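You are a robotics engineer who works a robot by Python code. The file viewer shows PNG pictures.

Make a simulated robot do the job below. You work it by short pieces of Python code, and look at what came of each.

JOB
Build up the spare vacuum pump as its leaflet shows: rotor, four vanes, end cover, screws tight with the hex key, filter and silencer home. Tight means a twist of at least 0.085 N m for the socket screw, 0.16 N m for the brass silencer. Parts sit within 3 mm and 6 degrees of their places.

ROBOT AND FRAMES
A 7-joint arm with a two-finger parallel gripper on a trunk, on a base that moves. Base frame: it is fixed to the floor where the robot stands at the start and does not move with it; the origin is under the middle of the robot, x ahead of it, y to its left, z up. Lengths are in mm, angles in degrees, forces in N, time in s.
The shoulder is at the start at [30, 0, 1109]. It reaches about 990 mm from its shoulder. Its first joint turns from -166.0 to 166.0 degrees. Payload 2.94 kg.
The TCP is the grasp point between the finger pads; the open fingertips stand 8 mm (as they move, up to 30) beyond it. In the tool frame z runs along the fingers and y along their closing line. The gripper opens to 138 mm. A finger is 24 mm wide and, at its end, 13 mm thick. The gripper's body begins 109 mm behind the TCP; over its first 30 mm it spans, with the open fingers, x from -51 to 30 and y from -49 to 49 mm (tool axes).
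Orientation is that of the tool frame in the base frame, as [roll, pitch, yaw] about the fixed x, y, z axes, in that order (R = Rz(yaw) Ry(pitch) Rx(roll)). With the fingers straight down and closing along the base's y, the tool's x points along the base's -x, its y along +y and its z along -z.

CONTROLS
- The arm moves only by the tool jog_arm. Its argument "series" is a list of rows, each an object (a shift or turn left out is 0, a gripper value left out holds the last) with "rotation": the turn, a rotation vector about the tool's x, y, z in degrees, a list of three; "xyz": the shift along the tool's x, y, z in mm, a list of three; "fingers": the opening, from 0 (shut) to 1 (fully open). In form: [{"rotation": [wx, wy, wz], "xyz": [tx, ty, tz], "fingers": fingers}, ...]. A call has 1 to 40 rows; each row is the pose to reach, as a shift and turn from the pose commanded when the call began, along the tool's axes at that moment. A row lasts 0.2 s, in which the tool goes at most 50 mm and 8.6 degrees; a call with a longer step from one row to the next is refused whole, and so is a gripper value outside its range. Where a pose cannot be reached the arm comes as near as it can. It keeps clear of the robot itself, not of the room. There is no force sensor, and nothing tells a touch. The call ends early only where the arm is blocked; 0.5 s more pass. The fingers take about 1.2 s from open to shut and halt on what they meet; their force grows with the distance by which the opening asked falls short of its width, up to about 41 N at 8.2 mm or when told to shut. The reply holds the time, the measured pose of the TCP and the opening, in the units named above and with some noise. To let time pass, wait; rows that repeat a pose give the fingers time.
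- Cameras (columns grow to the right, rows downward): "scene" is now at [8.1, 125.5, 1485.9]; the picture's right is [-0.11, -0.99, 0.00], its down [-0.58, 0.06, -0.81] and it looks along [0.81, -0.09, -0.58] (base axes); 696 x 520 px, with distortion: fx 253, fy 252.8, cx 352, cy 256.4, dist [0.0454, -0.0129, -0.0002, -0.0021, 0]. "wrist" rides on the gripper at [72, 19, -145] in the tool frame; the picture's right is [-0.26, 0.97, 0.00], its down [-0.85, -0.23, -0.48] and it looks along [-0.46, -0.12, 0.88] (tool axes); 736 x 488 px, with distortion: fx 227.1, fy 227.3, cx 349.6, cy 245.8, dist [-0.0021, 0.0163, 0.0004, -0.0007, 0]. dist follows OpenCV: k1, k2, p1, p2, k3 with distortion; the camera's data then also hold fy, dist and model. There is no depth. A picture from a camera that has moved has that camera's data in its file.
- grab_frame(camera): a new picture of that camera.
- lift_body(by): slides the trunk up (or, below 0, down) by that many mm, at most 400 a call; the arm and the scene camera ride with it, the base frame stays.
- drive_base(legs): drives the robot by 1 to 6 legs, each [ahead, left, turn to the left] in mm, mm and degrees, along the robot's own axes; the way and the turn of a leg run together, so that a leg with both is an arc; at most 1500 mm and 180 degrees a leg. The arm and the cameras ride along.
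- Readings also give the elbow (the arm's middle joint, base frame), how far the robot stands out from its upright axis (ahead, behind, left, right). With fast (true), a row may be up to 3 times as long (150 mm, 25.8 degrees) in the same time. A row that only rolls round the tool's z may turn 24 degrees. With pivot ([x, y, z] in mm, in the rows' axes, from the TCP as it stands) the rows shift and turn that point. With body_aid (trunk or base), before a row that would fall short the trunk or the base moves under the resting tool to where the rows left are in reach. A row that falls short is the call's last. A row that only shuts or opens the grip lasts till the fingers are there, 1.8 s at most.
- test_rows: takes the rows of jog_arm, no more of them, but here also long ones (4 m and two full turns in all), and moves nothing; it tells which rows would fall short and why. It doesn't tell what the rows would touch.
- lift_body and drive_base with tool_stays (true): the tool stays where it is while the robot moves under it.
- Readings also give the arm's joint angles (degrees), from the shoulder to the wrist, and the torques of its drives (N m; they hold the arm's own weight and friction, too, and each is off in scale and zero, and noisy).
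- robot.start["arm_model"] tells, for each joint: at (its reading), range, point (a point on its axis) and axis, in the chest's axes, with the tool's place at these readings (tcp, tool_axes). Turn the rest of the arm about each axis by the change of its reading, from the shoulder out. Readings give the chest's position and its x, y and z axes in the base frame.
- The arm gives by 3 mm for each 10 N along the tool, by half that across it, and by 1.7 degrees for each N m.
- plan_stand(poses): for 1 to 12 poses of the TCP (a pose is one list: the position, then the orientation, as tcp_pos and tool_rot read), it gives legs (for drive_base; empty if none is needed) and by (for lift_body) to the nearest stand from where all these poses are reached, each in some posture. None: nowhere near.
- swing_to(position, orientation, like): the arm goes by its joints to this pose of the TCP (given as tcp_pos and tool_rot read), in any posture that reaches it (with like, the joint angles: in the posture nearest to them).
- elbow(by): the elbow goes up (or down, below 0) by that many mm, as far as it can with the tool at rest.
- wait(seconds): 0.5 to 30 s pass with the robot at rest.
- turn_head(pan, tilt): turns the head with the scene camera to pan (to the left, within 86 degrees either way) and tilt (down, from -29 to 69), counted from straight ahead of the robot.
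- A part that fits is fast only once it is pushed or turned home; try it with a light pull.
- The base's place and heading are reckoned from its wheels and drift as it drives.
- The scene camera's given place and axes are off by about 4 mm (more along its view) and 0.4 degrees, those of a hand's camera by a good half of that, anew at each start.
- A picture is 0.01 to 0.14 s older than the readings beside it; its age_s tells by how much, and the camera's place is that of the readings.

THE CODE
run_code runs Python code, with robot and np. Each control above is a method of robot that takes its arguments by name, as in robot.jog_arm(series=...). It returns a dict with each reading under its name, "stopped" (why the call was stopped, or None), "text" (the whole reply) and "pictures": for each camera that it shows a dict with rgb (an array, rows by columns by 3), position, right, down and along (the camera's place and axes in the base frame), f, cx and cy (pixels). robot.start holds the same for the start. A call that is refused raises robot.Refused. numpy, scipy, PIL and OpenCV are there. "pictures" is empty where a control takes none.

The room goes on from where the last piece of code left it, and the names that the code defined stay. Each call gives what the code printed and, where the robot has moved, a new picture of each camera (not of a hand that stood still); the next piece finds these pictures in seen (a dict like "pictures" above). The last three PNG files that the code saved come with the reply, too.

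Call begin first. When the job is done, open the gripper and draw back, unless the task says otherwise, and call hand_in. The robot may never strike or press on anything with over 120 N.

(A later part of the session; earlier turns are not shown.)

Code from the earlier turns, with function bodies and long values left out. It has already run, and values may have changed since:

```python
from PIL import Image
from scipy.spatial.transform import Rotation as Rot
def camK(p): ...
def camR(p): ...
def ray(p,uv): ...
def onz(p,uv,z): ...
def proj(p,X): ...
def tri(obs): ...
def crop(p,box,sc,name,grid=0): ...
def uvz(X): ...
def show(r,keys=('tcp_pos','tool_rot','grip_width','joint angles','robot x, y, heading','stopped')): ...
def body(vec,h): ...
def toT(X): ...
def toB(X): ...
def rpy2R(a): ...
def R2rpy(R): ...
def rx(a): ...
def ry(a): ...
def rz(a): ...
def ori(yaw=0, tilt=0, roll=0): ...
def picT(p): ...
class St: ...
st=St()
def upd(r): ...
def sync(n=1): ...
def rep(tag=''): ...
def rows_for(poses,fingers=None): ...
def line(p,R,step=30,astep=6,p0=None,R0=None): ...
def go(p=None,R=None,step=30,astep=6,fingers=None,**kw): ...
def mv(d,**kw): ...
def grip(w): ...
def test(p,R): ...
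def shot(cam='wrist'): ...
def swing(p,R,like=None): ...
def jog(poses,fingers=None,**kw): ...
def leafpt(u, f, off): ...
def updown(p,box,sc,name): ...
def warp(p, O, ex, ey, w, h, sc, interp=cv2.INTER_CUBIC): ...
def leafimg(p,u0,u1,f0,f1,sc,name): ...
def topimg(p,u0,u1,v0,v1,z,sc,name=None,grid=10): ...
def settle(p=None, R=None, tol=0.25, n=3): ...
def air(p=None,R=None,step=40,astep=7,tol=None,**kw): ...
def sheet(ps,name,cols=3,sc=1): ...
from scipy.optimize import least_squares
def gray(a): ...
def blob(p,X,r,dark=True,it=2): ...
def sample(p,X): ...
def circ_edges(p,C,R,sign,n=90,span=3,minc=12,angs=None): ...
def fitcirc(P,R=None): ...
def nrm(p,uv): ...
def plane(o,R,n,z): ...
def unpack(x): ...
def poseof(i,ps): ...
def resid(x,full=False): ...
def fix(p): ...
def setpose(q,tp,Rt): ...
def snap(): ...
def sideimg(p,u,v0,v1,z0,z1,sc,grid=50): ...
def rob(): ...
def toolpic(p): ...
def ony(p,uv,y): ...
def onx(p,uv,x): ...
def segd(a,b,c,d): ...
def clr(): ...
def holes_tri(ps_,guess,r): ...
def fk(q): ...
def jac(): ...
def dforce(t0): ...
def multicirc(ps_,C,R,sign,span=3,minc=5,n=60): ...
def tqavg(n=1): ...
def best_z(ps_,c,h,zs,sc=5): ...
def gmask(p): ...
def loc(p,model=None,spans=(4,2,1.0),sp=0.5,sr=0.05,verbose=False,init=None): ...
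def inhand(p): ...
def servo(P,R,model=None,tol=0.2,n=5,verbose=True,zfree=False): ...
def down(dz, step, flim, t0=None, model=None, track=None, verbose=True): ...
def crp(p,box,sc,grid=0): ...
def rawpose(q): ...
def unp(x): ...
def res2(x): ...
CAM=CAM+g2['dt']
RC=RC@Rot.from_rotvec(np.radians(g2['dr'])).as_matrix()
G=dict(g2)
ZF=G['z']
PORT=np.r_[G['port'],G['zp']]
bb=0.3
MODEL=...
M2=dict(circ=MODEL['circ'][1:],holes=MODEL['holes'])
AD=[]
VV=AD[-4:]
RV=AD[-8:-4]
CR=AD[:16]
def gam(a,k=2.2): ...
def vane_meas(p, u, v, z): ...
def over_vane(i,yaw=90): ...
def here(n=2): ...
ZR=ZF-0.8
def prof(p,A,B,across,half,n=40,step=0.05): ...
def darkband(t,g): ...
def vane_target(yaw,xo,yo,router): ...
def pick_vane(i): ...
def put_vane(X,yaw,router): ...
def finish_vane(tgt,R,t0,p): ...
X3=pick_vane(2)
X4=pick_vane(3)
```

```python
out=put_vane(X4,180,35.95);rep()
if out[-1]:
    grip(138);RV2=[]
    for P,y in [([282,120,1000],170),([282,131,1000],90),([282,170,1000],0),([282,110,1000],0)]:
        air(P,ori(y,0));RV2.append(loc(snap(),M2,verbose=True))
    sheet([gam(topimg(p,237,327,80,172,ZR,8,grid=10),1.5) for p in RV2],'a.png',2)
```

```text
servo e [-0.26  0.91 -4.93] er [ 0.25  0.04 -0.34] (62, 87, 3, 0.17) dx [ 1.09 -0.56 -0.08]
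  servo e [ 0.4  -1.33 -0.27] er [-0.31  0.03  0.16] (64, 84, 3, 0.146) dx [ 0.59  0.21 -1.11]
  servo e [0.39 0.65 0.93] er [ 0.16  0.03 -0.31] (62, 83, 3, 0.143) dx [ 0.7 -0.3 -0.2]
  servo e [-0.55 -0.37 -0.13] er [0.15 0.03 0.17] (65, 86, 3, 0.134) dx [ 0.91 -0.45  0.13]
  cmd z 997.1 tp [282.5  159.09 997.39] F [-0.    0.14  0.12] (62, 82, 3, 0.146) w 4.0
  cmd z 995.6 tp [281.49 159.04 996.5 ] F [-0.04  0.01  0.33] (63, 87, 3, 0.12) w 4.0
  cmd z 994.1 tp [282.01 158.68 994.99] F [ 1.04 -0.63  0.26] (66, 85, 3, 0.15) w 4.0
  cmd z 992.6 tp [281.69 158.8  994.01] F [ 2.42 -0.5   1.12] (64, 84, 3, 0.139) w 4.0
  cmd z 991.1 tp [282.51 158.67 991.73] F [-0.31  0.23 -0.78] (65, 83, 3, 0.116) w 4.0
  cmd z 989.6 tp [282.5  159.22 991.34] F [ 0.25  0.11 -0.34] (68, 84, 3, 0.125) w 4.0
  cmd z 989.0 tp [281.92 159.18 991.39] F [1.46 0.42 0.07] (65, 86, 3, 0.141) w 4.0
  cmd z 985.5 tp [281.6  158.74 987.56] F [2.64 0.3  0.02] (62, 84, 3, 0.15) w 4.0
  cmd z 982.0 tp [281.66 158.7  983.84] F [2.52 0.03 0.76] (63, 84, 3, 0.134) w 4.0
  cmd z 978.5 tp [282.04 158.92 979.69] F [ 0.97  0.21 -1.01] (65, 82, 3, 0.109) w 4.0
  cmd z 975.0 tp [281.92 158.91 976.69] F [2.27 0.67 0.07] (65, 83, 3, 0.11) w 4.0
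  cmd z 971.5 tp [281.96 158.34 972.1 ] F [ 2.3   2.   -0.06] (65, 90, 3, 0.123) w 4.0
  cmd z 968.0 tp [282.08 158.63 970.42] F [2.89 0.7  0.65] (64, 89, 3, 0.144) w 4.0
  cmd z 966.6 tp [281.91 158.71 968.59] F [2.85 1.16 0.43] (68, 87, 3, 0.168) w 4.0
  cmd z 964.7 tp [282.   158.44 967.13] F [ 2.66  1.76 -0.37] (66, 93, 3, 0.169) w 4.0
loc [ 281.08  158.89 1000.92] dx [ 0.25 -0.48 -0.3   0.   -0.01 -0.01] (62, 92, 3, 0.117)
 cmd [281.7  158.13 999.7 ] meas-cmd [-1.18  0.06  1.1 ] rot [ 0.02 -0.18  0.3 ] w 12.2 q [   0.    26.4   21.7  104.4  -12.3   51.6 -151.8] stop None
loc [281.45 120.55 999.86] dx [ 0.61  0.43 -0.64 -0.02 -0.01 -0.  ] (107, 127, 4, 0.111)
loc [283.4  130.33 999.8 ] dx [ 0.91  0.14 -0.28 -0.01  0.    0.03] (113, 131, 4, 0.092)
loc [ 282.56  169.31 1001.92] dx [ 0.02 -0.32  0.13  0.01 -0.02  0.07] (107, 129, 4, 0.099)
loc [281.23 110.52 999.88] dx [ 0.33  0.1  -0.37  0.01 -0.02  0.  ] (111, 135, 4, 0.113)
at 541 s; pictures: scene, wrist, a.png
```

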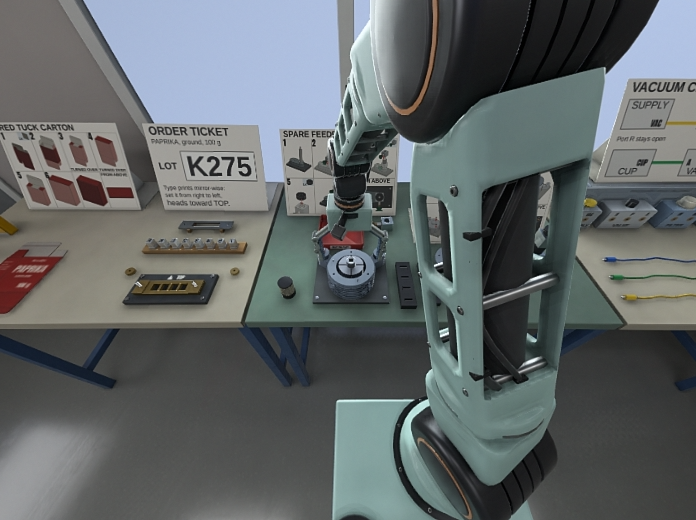

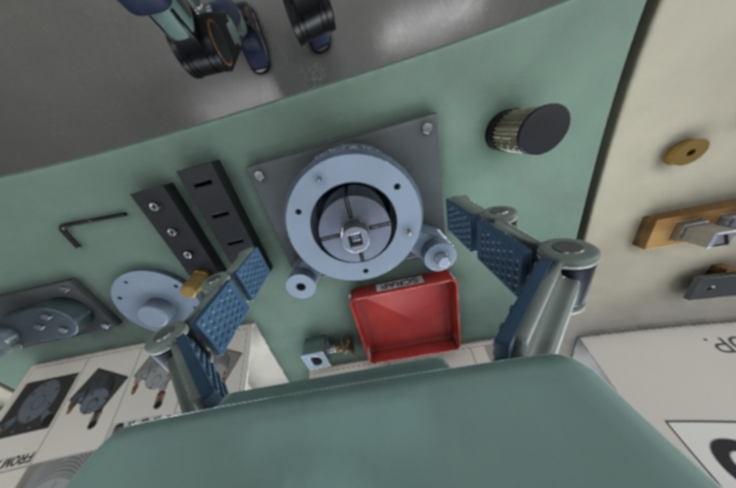

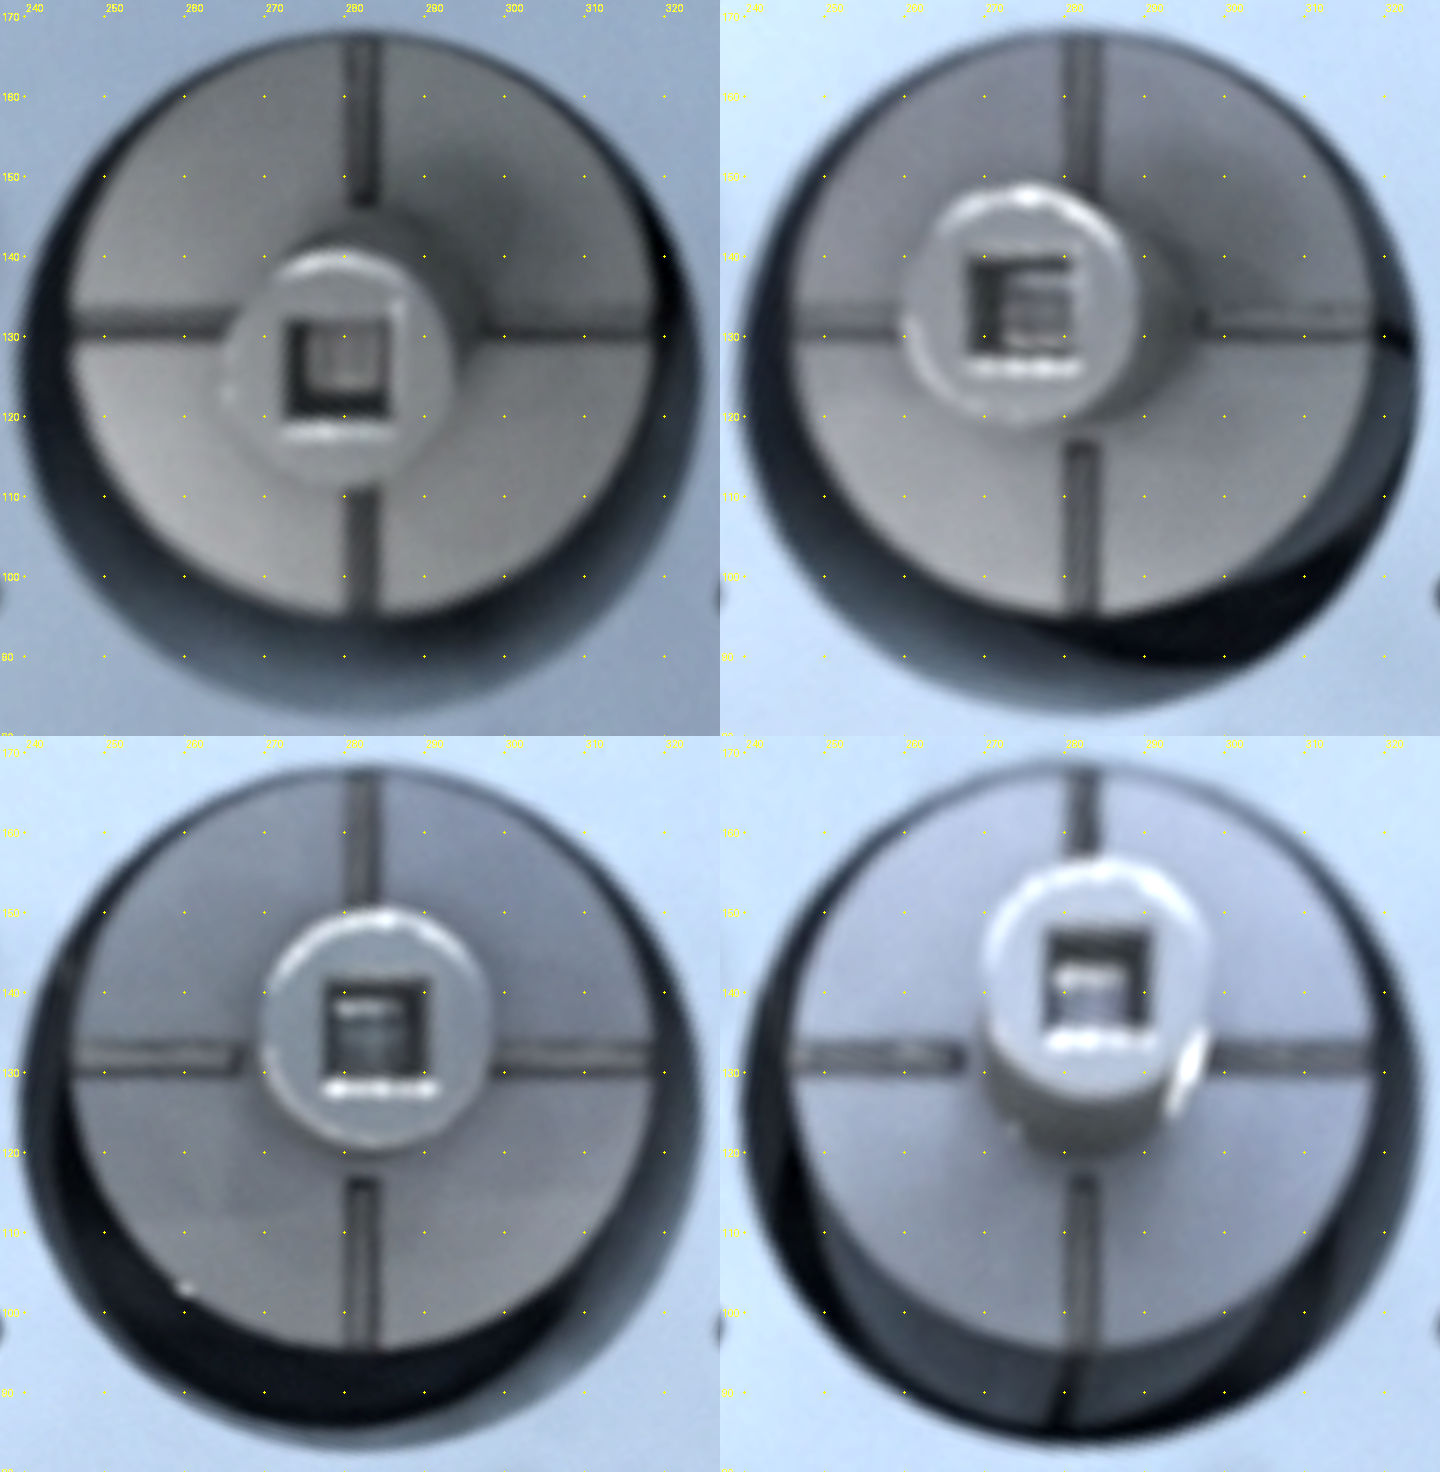

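```python
VW=CR[:12]+RV+RV2
for nm,c,h,zs in [('dowelL',[229,140],6,np.arange(934,950,1.)),('dowelF',[296,72],6,np.arange(934,950,1.))]:
    b=best_z(VW,c,h,zs);print(nm,zs[b.argmax()],b)
VS=[CR[i] for i in(2,3,4,7,8,11)]+[RV[2],RV[3],RV2[3]]
print(multicirc(VS,[194,200,910.2],18.9,-1,span=2,minc=6,n=36))
sheet([gam(topimg(p,217,241,128,152,ZF,12,grid=5),1.3) for p in [VW[i] for i in (1,3,6,9,10,13)]]+[gam(topimg(p,284,308,60,84,ZF,12,grid=5),1.3) for p in [VW[i] for i in (1,3,6,9,10,13)]],'a.png',6)
CO=[]
for P,y in [([600,230,980],0),([625,200,960],60),([625,214,950],0)]:
    air([P[0],P[1],max(P[2],st.p[2])],ori(y,0));air(P,ori(y,0));CO.append(snap())
c,off=multicirc(CO,[624.5,209,862.4],66,-1,span=4);print(c,off)
sheet([topimg(p,550,700,135,285,862.4,5,grid=10) for p in CO[1:]],'b.png',2)
```

```text
dowelL 937.0 [0.79 0.83 0.86 0.87 0.86 0.84 0.81 0.76 0.7  0.62 0.52 0.41 0.3  0.21
 0.15 0.11]
dowelF 934.0 [0.75 0.71 0.68 0.67 0.67 0.67 0.67 0.65 0.6  0.54 0.48 0.43 0.39 0.36
 0.33 0.32]
(array([194.24, 201.26, 909.68,  19.01]), array([[ 0.09,  0.02, -0.06],
       [ 0.1 ,  0.01,  0.41],
       [ 0.2 ,  0.32,  0.72],
       [ 0.08, -0.22, -0.19],
       [-0.14, -0.11, -0.15],
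       [-0.06, -0.2 , -0.15],
       [-0.07, -0.  ,  0.34],
       [ 0.02,  0.12, -0.41],
       [-0.22,  0.08, -0.51]]))
[626.11 211.16 858.45  66.56] [[ 0.37  0.47 -0.04]
 [-0.03 -0.33 -0.16]
 [-0.34 -0.13  0.2 ]]
at 553 s; pictures: scene, wrist, a.png, b.png
```

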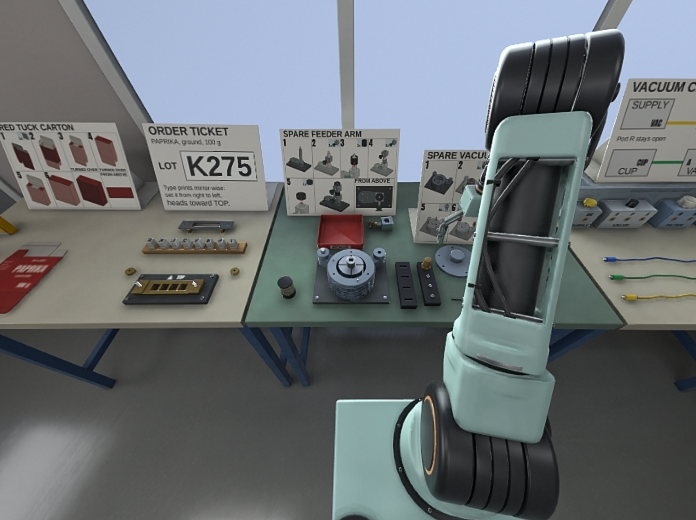

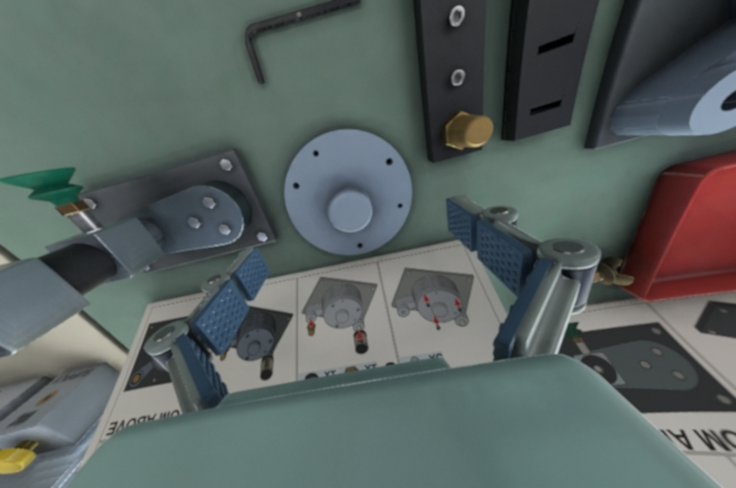

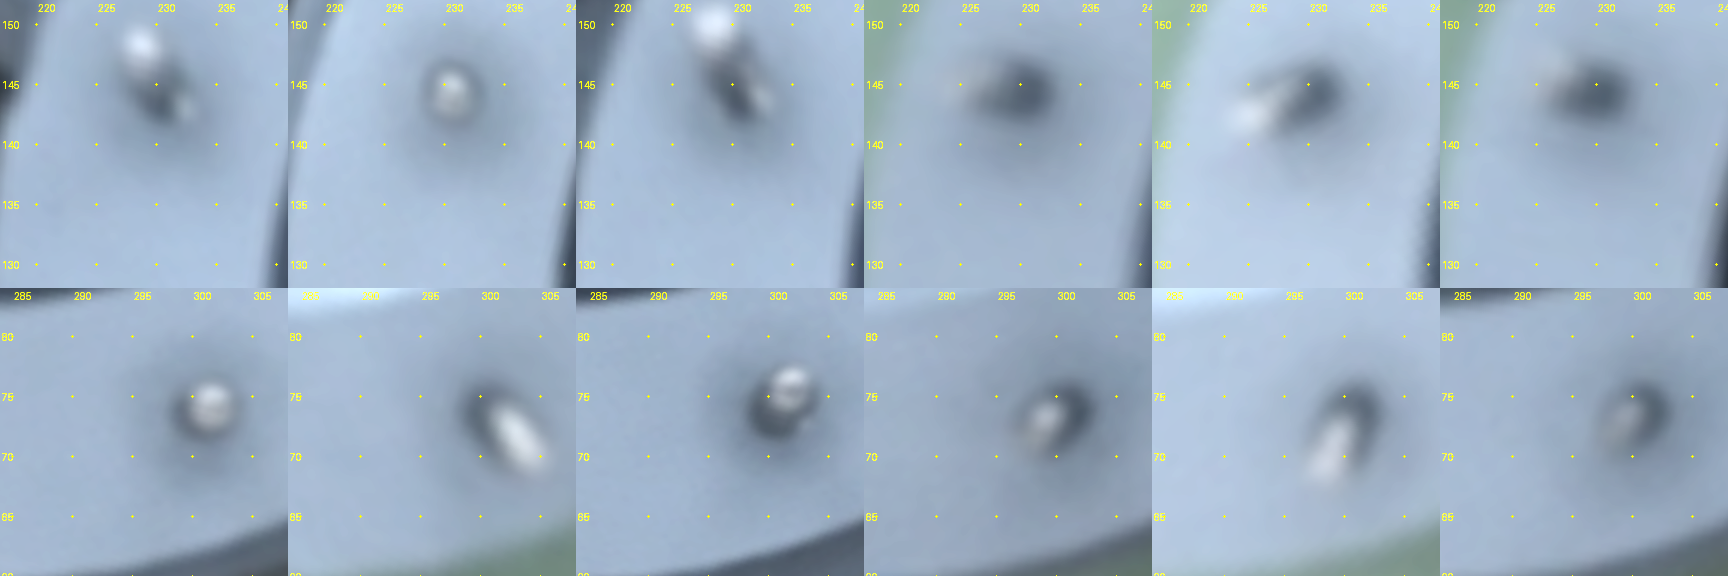

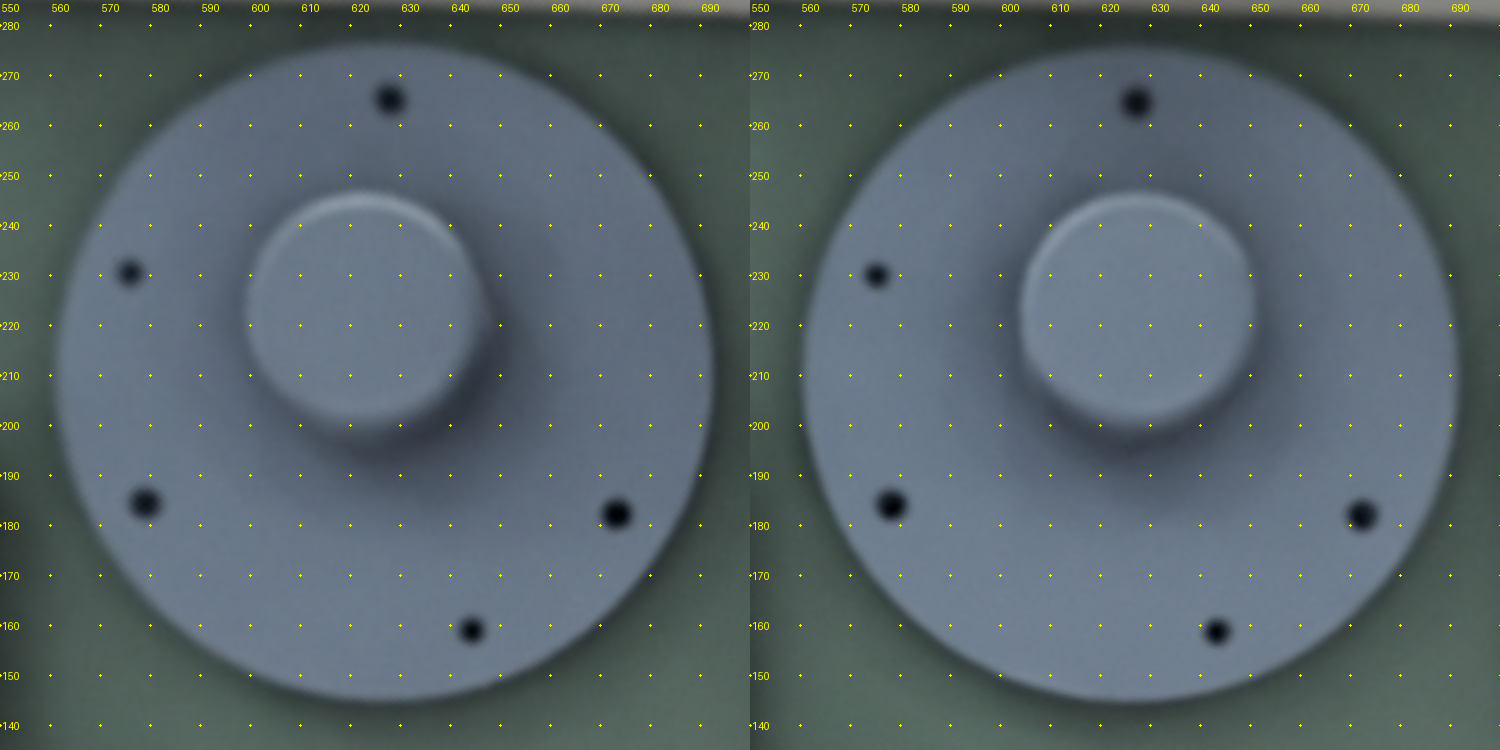

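```python
angs=np.radians([90,210,330,160,290]);CH=np.c_[54.95*np.cos(angs),54.95*np.sin(angs),0*angs];CHr=[3.2,3.2,3.2,2.6,2.6]
def cover_pose(p,C,yaw,freetilt=False,verbose=True):
    C=np.array(C,float);x=np.r_[C,0,0,yaw]
    for it in range(2):
        Rm=Rot.from_rotvec(np.radians(x[3:])).as_matrix();N=[];I=[]
        for i,(h,r) in enumerate(zip(CH,CHr)):
            X=x[:3]+Rm@h;b=blob(p,X,r,it=4)
            if b and b[1]['con']>25 and b[1]['ring']<0.16*b[1]['con'] and abs(b[1]['r']-r)<1 and np.linalg.norm(b[0]-X)<3: N.append(proj(p,b[0]));I.append(i)
        N=np.array(N)
        f=lambda x:np.r_[(proj(p,x[:3]+CH[I]@Rot.from_rotvec(np.radians(x[3:])).as_matrix().T)-N).ravel()/0.08,x[3:5]/(3 if freetilt else 0.05)]
        so=least_squares(f,x);x=so.x
    if verbose: print('cover',x,I,'rms px %.2f'%(0.08*np.sqrt(np.mean(so.fun[:-2]**2))))
    return x
for p in CO: x=cover_pose(p,[626,210.3,860.5],-1.1)
kn=x[:2]+6.2*np.array([-np.sin(np.radians(x[5])),np.cos(np.radians(x[5]))]);print(kn)
grip(62);RCv=ori(x[5],0)
go(np.r_[kn,912]+st.p-p['tp'],RCv,step=12);p=snap();x=cover_pose(p,x[:3],x[5])
kn=x[:2]+6.2*np.array([-np.sin(np.radians(x[5])),np.cos(np.radians(x[5]))])
mv(np.r_[kn,x[2]+34]-p['tp'],step=5);p=snap();x=cover_pose(p,x[:3],x[5]);print(p['tp'])
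```

```text
cover [625.39 210.33 860.21   0.    -0.    -1.25] [0, 1, 2, 3, 4] rms px 0.03
cover [626.45 210.99 860.42   0.01  -0.    -1.29] [0, 1, 2, 3, 4] rms px 0.03
cover [626.27 210.79 859.87   0.    -0.    -1.3 ] [0, 1, 2, 3, 4] rms px 0.03
[626.41 216.99]
cover [626.06 210.65 860.1   -0.    -0.    -1.22] [0, 1, 2, 4] rms px 0.02
cover [625.73 210.01 860.35  -0.    -0.01  -1.23] [0, 1, 2, 4] rms px 0.04
[626.54 214.99 894.16]
at 557 s; pictures: scene, wrist
```

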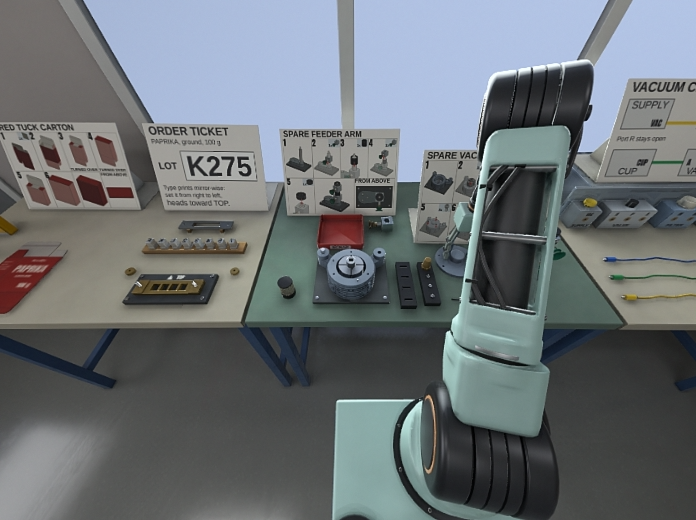

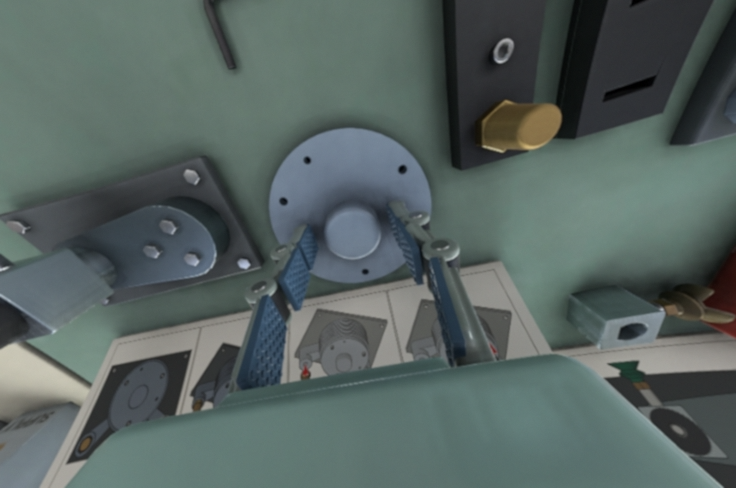

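```python
grip(0);print(st.w);mv([0,0,20],step=5);mv([0,0,120],step=25)
p=snap();xh=cover_pose(inhand(p),[0,-5,-33.8],0,freetilt=True);xh0=cover_pose(inhand(p),[0,-5,-33.8],0)
STUB=np.array([194.24,201.26,909.9])
BOLT={}
for k,gs in dict(bL=[181,63,865],bR=[382,62.5,865]).items():
    ob=[]
    for q in AD+RV2:
        b=blob(q,gs,5.5,dark=False,it=4)
        if b and b[1]['con']>25 and b[1]['ring']<0.2*b[1]['con'] and np.linalg.norm(b[0]-gs)<4: ob.append((q,proj(q,b[0])))
    X,r=tri(ob);X,r=tri([o for o,rr in zip(ob,r) if rr<0.7]);BOLT[k]=X;print(k,X,len(r),r.mean())
def loc(p,model=None,spans=(4,2,1.0),sp=0.5,sr=0.05,verbose=False,init=None):
    model=model or MODEL
    q=dict(p);tp0=p['tp'].copy();R0=p['tR'].copy();x=np.zeros(6) if init is None else np.r_[init,0,0,0]
    def pose(x): return tp0+x[:3],Rot.from_rotvec(np.radians(x[3:])).as_matrix()@R0
    for k,span in enumerate(spans):
        setpose(q,*pose(x));E=[];H=[]
        for C,Rr,sg in model['circ']:
            e=circ_edges(q,C,Rr,sg,n=int(max(24,Rr*1.5)),span=span,minc=7)
            if len(e): E.append((C,Rr,nrm(q,proj(q,e))))
        for C,r in model['holes']:
            b=blob(q,C,r,it=3)
            if b and b[1]['con']>25 and b[1]['ring']<0.15*b[1]['con'] and abs(b[1]['r']-r)<0.9 and np.linalg.norm(b[0]-C)<span+0.5: H.append((C,nrm(q,proj(q,b[0]))[0],0.45))
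        for C,r in model.get('bright',[]):
            b=blob(q,C,r,dark=False,it=3)
            if b and b[1]['con']>25 and b[1]['ring']<0.2*b[1]['con'] and abs(b[1]['r']-r)<1.5 and np.linalg.norm(b[0]-C)<span+0.5: H.append((C,nrm(q,proj(q,b[0]))[0],0.9))
        fs=[0.6,0.3,0.18][min(k,2)]
        def f(x,parts=False):
            tp,Rt=pose(x);o=tp+Rt@CAM;R=Rt@RC;r=[np.zeros(1)]
            for C,Rr,n in E:
                X=plane(o,R,n,C[2]);r.append((np.hypot(*(X[:,:2]-C[:2]).T)-Rr)/fs)
            for C,n,w in H: r.append((plane(o,R,n,C[2])[:2]-C[:2])/(fs*w))
            r=np.concatenate(r)
            if parts: return r*fs
            return np.r_[np.sign(r)*np.sqrt(2*np.log1p(r*r/2))*0.6,x[:3]/sp,x[3:]/sr]
        x=least_squares(f,x).x
    setpose(q,*pose(x));r=f(x,True)
    q['dx']=x;q['fit']=(int((abs(r)<0.3).sum()),len(r),len(H),round(float(np.median(abs(r))),3))
    if verbose: print('loc',q['tp'],'dx',x,q['fit'])
    return q
M3=dict(circ=[(PORT,G['Rp']+bb,-1),(STUB,G['Rp']+bb,-1)],holes=[(PORT,6.3)],bright=[(BOLT[k],5.5) for k in BOLT])
for q in RV2:
    p=dict(q);setpose(p,*rawpose(q));print(loc(p,M3)['tp']-q['tp'],loc(p,M3)['fit'])
```

```text
43.9
cover [  0.2   -5.01 -32.65  -1.18   2.76  -0.06] [0, 1, 2, 4] rms px 0.11
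cover [  0.1   -4.85 -33.26  -0.17   0.1   -0.36] [0, 1, 2, 4] rms px 0.40
bL [182.57  63.37 865.9 ] 20 0.28223027407887463
bR [380.82  63.15 866.43] 28 0.2937881971331646
[-0.01 -0.05 -0.05] (40, 51, 2, 0.083)
[-0.15 -0.02  0.02] (45, 52, 3, 0.109)
[ 0.08  0.25 -0.16] (44, 54, 3, 0.108)
[-0.06 -0.16  0.31] (49, 61, 3, 0.194)
at 562 s; pictures: scene, wrist
```

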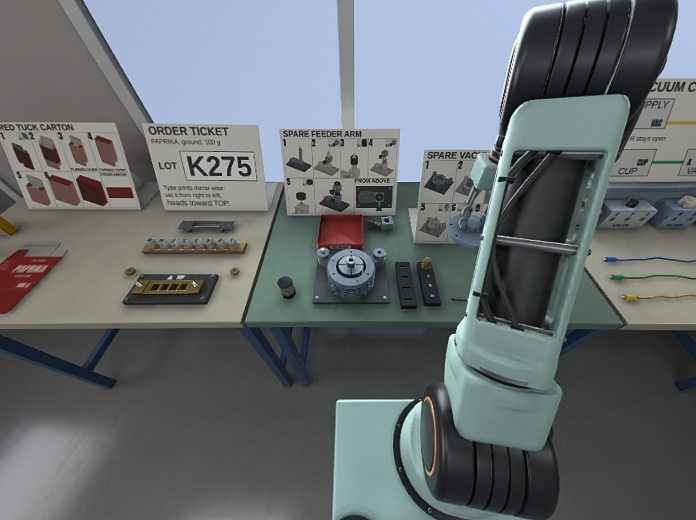

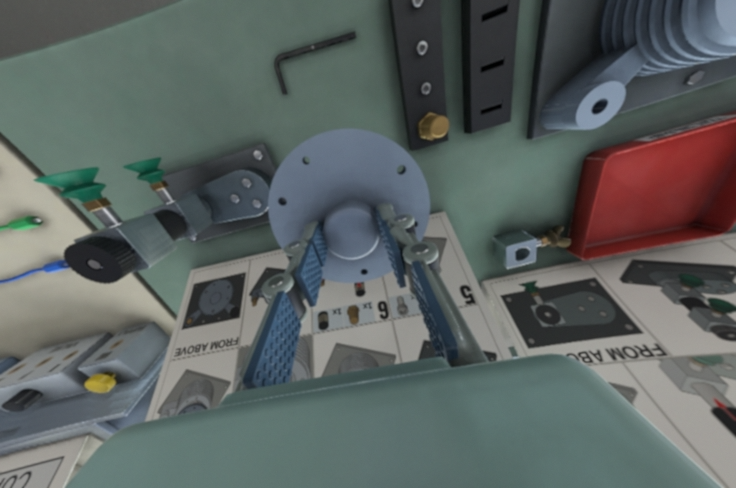

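```python
def rim_fit(h,C,R=66.1,freetilt=True):
    e=circ_edges(h,C,R,0,span=1.5,minc=5,n=180);N=nrm(h,proj(h,e))@camR(h).T;o=h['position']
    def f(x):
        Rm=Rot.from_rotvec(np.radians([x[3],x[4],0])).as_matrix();n=Rm[:,2];t=((x[:3]-o)@n)/(N@n);X=o+N*t[:,None]
        return np.r_[(np.linalg.norm(X-x[:3],axis=1)-R)/0.15,x[3:]/(5 if freetilt else 0.01)]
    so=least_squares(f,np.r_[C,0,0],loss='cauchy');return so.x,np.median(abs(so.fun))*0.15
print(rim_fit(inhand(p),[0,-5,-33.8]),rim_fit(inhand(p),[0,-5,-33.8],freetilt=False))
air([420,130,1030],ori(0,0));p=snap();print(rim_fit(inhand(p),[0,-5,-33.8]));cover_pose(inhand(p),[0,-5,-33.8],0,freetilt=True);cover_pose(inhand(p),[0,-5,-33.8],0)
air([282,130.4,1020],ori(0,0));p=snap();print(rim_fit(inhand(p),[0,-5,-33.8]));cover_pose(inhand(p),[0,-5,-33.8],0,freetilt=True);cover_pose(inhand(p),[0,-5,-33.8],0)
q=loc(p,M3,verbose=True)
```

```text
(array([ -0.71,  -4.79, -34.29,  -1.5 ,  -1.02]), np.float64(0.2814081803970936)) (array([  0.24,  -5.12, -35.5 ,   0.  ,  -0.  ]), np.float64(0.44036485501479916))
(array([  0.06,  -4.96, -33.98,   0.08,   0.37]), np.float64(0.06417976480185672))
cover [  0.07  -4.95 -33.88  -0.01   0.36  -0.33] [0, 1, 2, 4] rms px 0.03
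cover [  0.05  -4.94 -33.92  -0.     0.01  -0.38] [0, 1, 2, 4] rms px 0.04
(array([  0.02,  -4.94, -33.96,   0.42,   0.12]), np.float64(0.0930572634274327))
cover [ -0.07  -5.   -32.32  -1.54   1.49  -0.56] [0, 1, 2, 4] rms px 0.05
cover [ -0.07  -4.87 -32.83  -0.23   0.06  -0.67] [0, 1, 2, 4] rms px 0.36
loc [ 282.82  130.04 1020.5 ] dx [ 0.01  0.41  0.22  0.01 -0.    0.02] (14, 23, 2, 0.218)
at 567 s; pictures: scene, wrist
```

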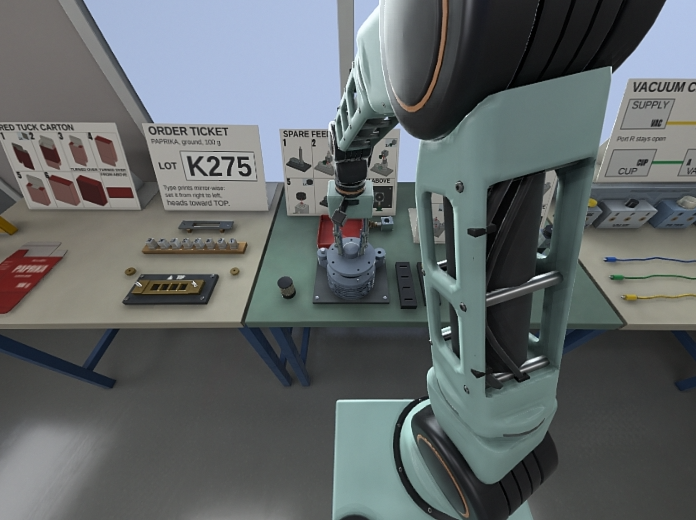

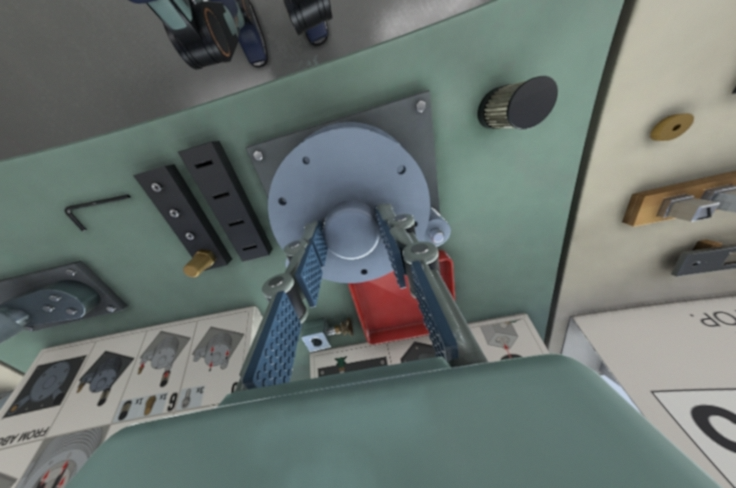

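```python
tgt=np.array([282.02,130.31]);RCv=ori(0.2,0)
go(np.r_[tgt,1004]+st.p-q['tp'],RCv,step=8)
q=servo(np.r_[tgt,1000],RCv,M3,n=3,tol=0.3)
t0=tqavg(2)
p,hit=down(10,3.3,5,t0,M3,track=tgt)
if not hit: p,hit=down(19,1.5,9,t0,M3,track=tgt)
print(rim_fit(inhand(p),[0,-5,-33.8]))
Image.fromarray(crp(p,(240,100,470,300),5)).save('a.png')
```

```text
servo e [ 0.33  1.85 -3.88] er [-0.07 -0.02  0.26] (21, 28, 2, 0.102) dx [ 0.36 -0.54 -0.06]
  servo e [0.37 1.65 0.07] er [ 0.24 -0.01 -0.07] (22, 33, 2, 0.202) dx [0.6  0.17 0.05]
  servo e [-0.58  0.01 -0.5 ] er [ 0.29  0.02 -0.08] (22, 30, 2, 0.106) dx [-0.68 -0.69 -0.41]
  cmd z 996.4 tp [282.46 130.79 997.32] F [ 0.29 -0.05 -0.04] (22, 28, 2, 0.186) w 43.9
  cmd z 993.1 tp [281.49 131.01 993.79] F [ 0.64 -0.33  0.6 ] (23, 31, 2, 0.186) w 43.9
  cmd z 989.8 tp [282.28 131.15 990.07] F [ 0.01 -0.29  0.08] (20, 31, 2, 0.214) w 43.9
  cmd z 989.7 tp [282.12 129.9  990.22] F [ 0.61  0.35 -0.31] (23, 32, 2, 0.157) w 43.9
  cmd z 988.2 tp [281.96 129.74 988.63] F [ 0.19  0.42 -0.39] (18, 28, 2, 0.263) w 43.9
  cmd z 986.7 tp [281.81 129.41 986.11] F [ 0.2  -0.07  0.8 ] (18, 28, 2, 0.232) w 43.9
  cmd z 985.2 tp [281.79 130.72 985.82] F [ 0.06  0.68 -0.94] (22, 29, 2, 0.193) w 43.9
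  cmd z 983.7 tp [281.79 130.03 984.86] F [-0.04  0.05  0.55] (19, 29, 2, 0.232) w 43.9
  cmd z 982.2 tp [282.54 130.67 983.65] F [-0.63  0.55 -0.5 ] (21, 28, 2, 0.164) w 43.9
  cmd z 980.7 tp [281.49 130.72 981.62] F [ 0.7  -0.23 -0.55] (18, 25, 2, 0.183) w 43.9
  cmd z 979.2 tp [281.97 130.48 979.24] F [ 0.08  0.8  -1.16] (16, 26, 2, 0.161) w 43.9
  cmd z 977.7 tp [282.26 130.12 979.35] F [0.08 0.38 1.32] (17, 25, 2, 0.203) w 43.9
  cmd z 976.2 tp [282.32 130.03 979.42] F [ 0.03 -0.3   5.98] (21, 26, 2, 0.193) w 43.9
  cmd z 974.7 tp [282.18 130.25 979.03] F [-0.71 -0.37  7.27] (19, 27, 2, 0.222) w 43.9
  cmd z 973.2 tp [282.26 130.11 979.01] F [-0.35 -1.2  11.38] (16, 26, 2, 0.239) w 43.9
(array([  0.13,  -4.93, -33.67,   0.22,   0.04]), np.float64(0.0598065666201677))
at 590 s; pictures: scene, wrist, a.png
```

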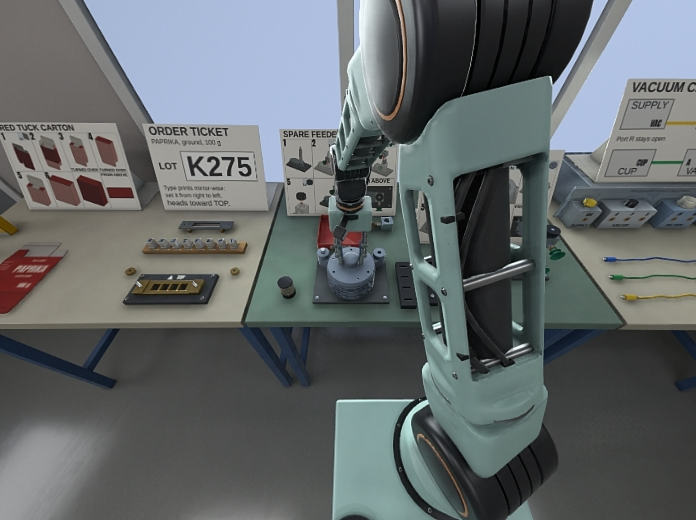

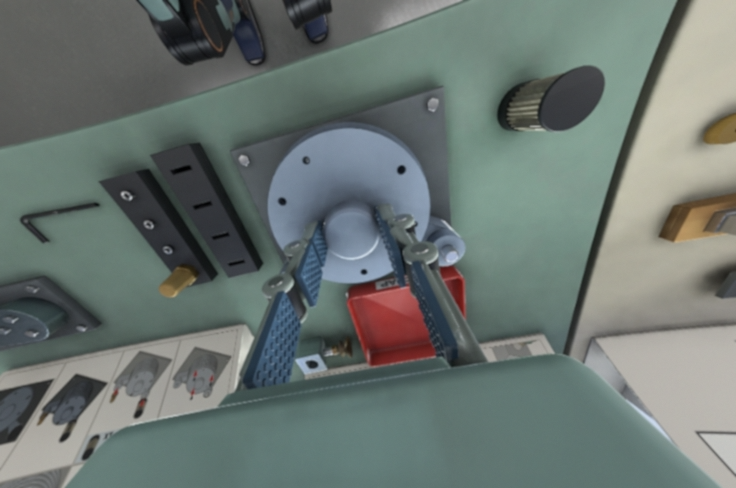

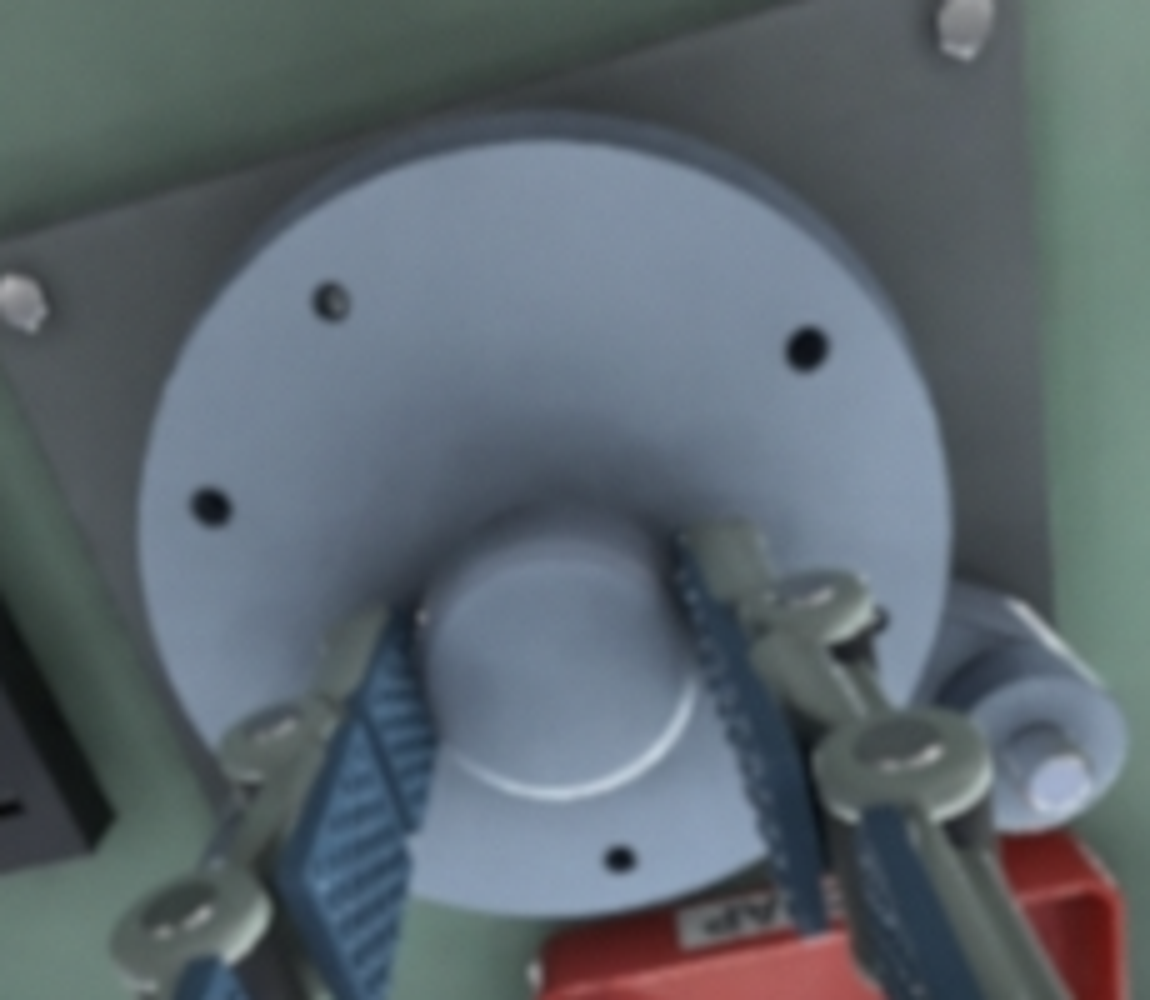

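```python
p,hit=down(4.5,1.5,22,t0,M3)
mv([0,0,9.5],step=3);grip(65);mv([0,0,30],step=10);grip(138)
CC=[]
for P,y,t in [([282,150,1000],0,0),([282,125,1000],90,0),([282,125,1000],-70,0)]:
    air(P,ori(y,t));q=loc(snap(),M3,verbose=True);CC.append(q);cover_pose(q,[282.1,125.4,945.2],-0.15)
air([470,110,1000],ori(0,0));air([470,150,935],ori(0,0));q=loc(snap(),M3,verbose=True)
Image.fromarray(crp(q,(430,0,736,260),4)).save('a.png')
SV=[q]
```

```text
cmd z 971.7 tp [282.17 130.16 978.94] F [ 0.03 -1.33 13.42] (17, 25, 2, 0.24) w 43.9
  cmd z 970.2 tp [282.38 130.07 979.01] F [ 0.58 -1.74 17.46] (17, 27, 2, 0.202) w 43.9
  cmd z 968.7 tp [282.32 130.14 979.  ] F [ 0.82 -2.39 21.74] (18, 26, 2, 0.115) w 43.9
loc [281.87 150.15 998.27] dx [-0.35  0.03 -0.02 -0.01  0.01  0.02] (45, 55, 3, 0.175)
cover [282.35 125.04 944.98  -0.     0.01  -0.12] [0, 1, 2, 3, 4] rms px 0.03
loc [282.88 125.41 999.67] dx [ 0.27 -0.33 -0.04 -0.01 -0.02  0.02] (45, 50, 2, 0.086)
cover [282.53 124.87 945.16   0.02   0.    -0.17] [0, 1, 2, 3, 4] rms px 0.05
loc [ 284.79  124.58 1000.62] dx [ 0.39 -0.03  0.51 -0.    0.01 -0.02] (46, 58, 2, 0.172)
cover [282.44 125.05 945.38  -0.04  -0.    -0.06] [0, 1, 2, 3, 4] rms px 0.10
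loc [469.82 150.28 932.27] dx [ 0.31  0.9   0.14  0.   -0.   -0.04] (16, 17, 1, 0.065)
at 614 s; pictures: scene, wrist, a.png
```

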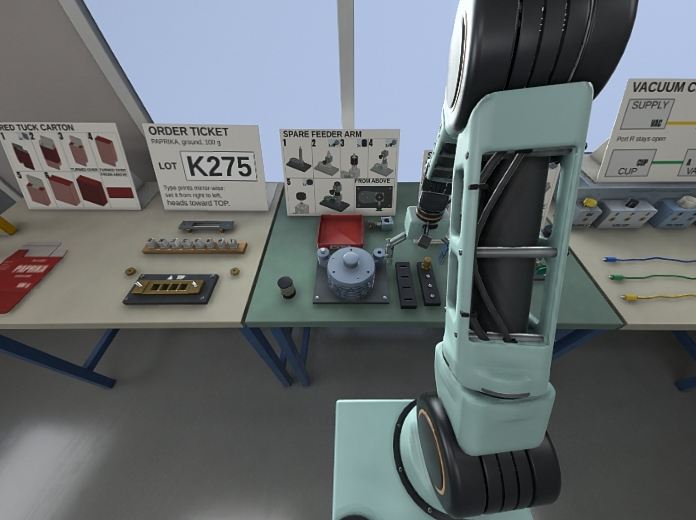

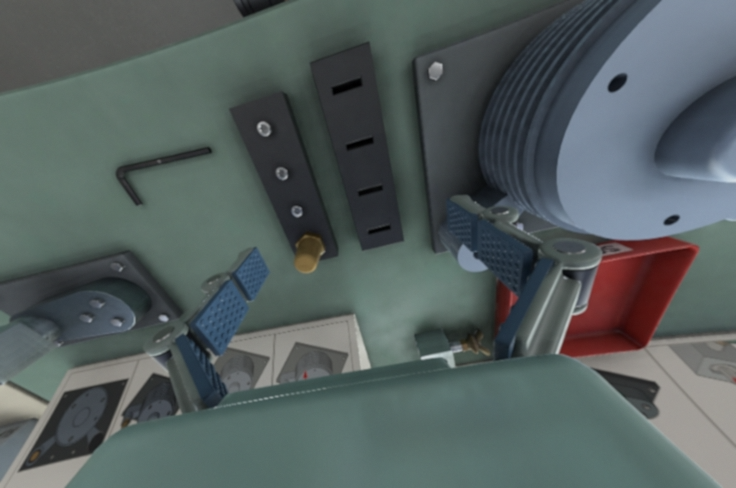

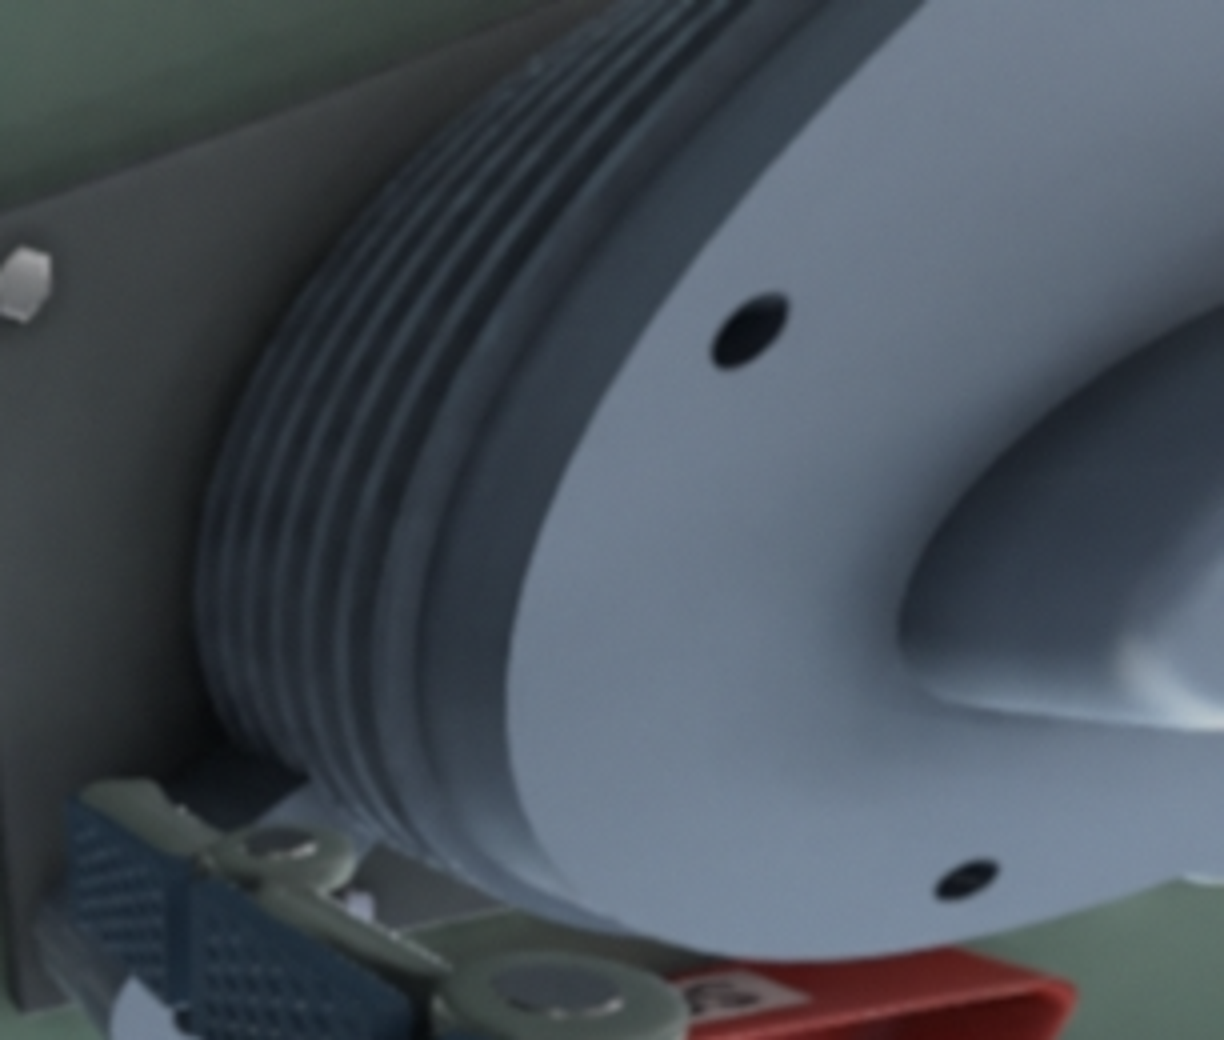

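```python
ZC=945.2;CCn=np.array([282.43,125.0,ZC])
CHW=[CCn+rz(-0.13)@h for h in CH]
air([500,120,1000],ori(0,0));grip(60)
for P,y,t in [([516,110,935],0,0),([516,100,935],90,0),([470,100,920],90,30),([560,70,915],90,30),([590,150,915],0,30),([516,120,950],-90,0)]:
    air([P[0],P[1],980],ori(y,t));air(P,ori(y,t),step=25);SV.append(loc(snap(),M3,verbose=True));mv([0,0,980-P[2]])
sheet(SV[1:],'a.png',2,1.3)
```

```text
loc [514.59 110.12 935.14] dx [-0.58 -0.18 -0.2  -0.02 -0.01  0.  ] (26, 33, 2, 0.166)
loc [515.73 100.34 934.78] dx [-0.17 -0.64 -0.83 -0.02 -0.03  0.02] (13, 33, 2, 0.343)
loc [471.58  98.82 919.15] dx [ 0.28 -0.39 -0.48 -0.01 -0.01  0.01] (3, 4, 1, 0.129)
loc [559.13  71.1  913.14] dx [ 0.17  0.45 -0.01 -0.   -0.01 -0.02] (6, 10, 0, 0.146)
loc [590.57 150.02 916.27] dx [ 0.61  0.75 -0.94 -0.03 -0.05 -0.03] (21, 28, 1, 0.211)
loc [515.98 121.07 949.83] dx [-0.1  -0.18  0.09 -0.    0.    0.  ] (3, 3, 1, 0.032)
at 649 s; pictures: scene, wrist, a.png
```

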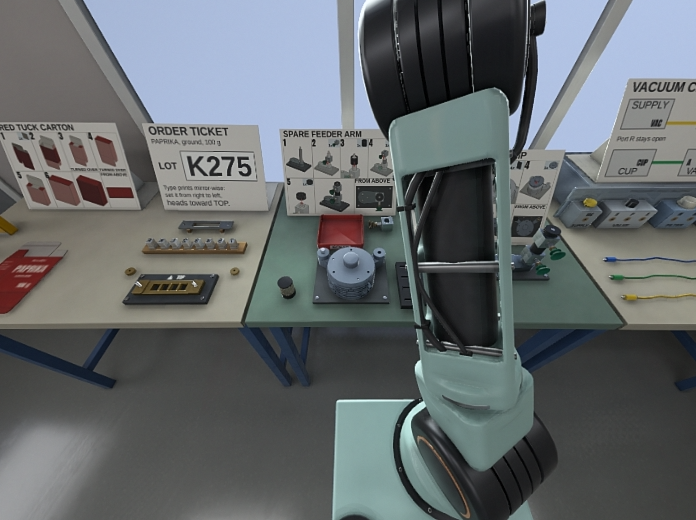

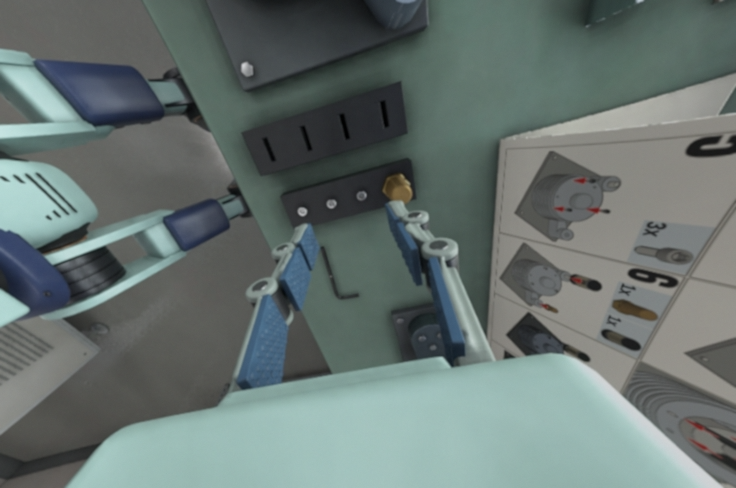

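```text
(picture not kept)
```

```python
SW=[SV[i] for i in(0,1,2,3,5,6)]+VV[:3]
SCR=[]
for v in (65,100,135):
    zs=np.arange(872,884,0.5);b=best_z(SW if v>70 else [SV[i] for i in(0,1,3,5)]+VV[:3],[516.5,v],7,zs);print(v,zs[b.argmax()],b.max())
zs_=878
sheet([gam(topimg(p,504,529,v-12,v+13,zs_,12,grid=5),1.6) for v in(65,100,135) for p in [SV[i] for i in(0,1,3,4,5,6)]],'a.png',6)
sheet([gam(topimg(p,565,685,45,105,852.7,14,grid=5),2) for p in (SV[5],CO[2])],'b.png',1)
```

```text
65 874.0 0.8473222
100 874.0 0.85413283
135 874.0 0.8851501
at 649 s; pictures: a.png, b.png
```

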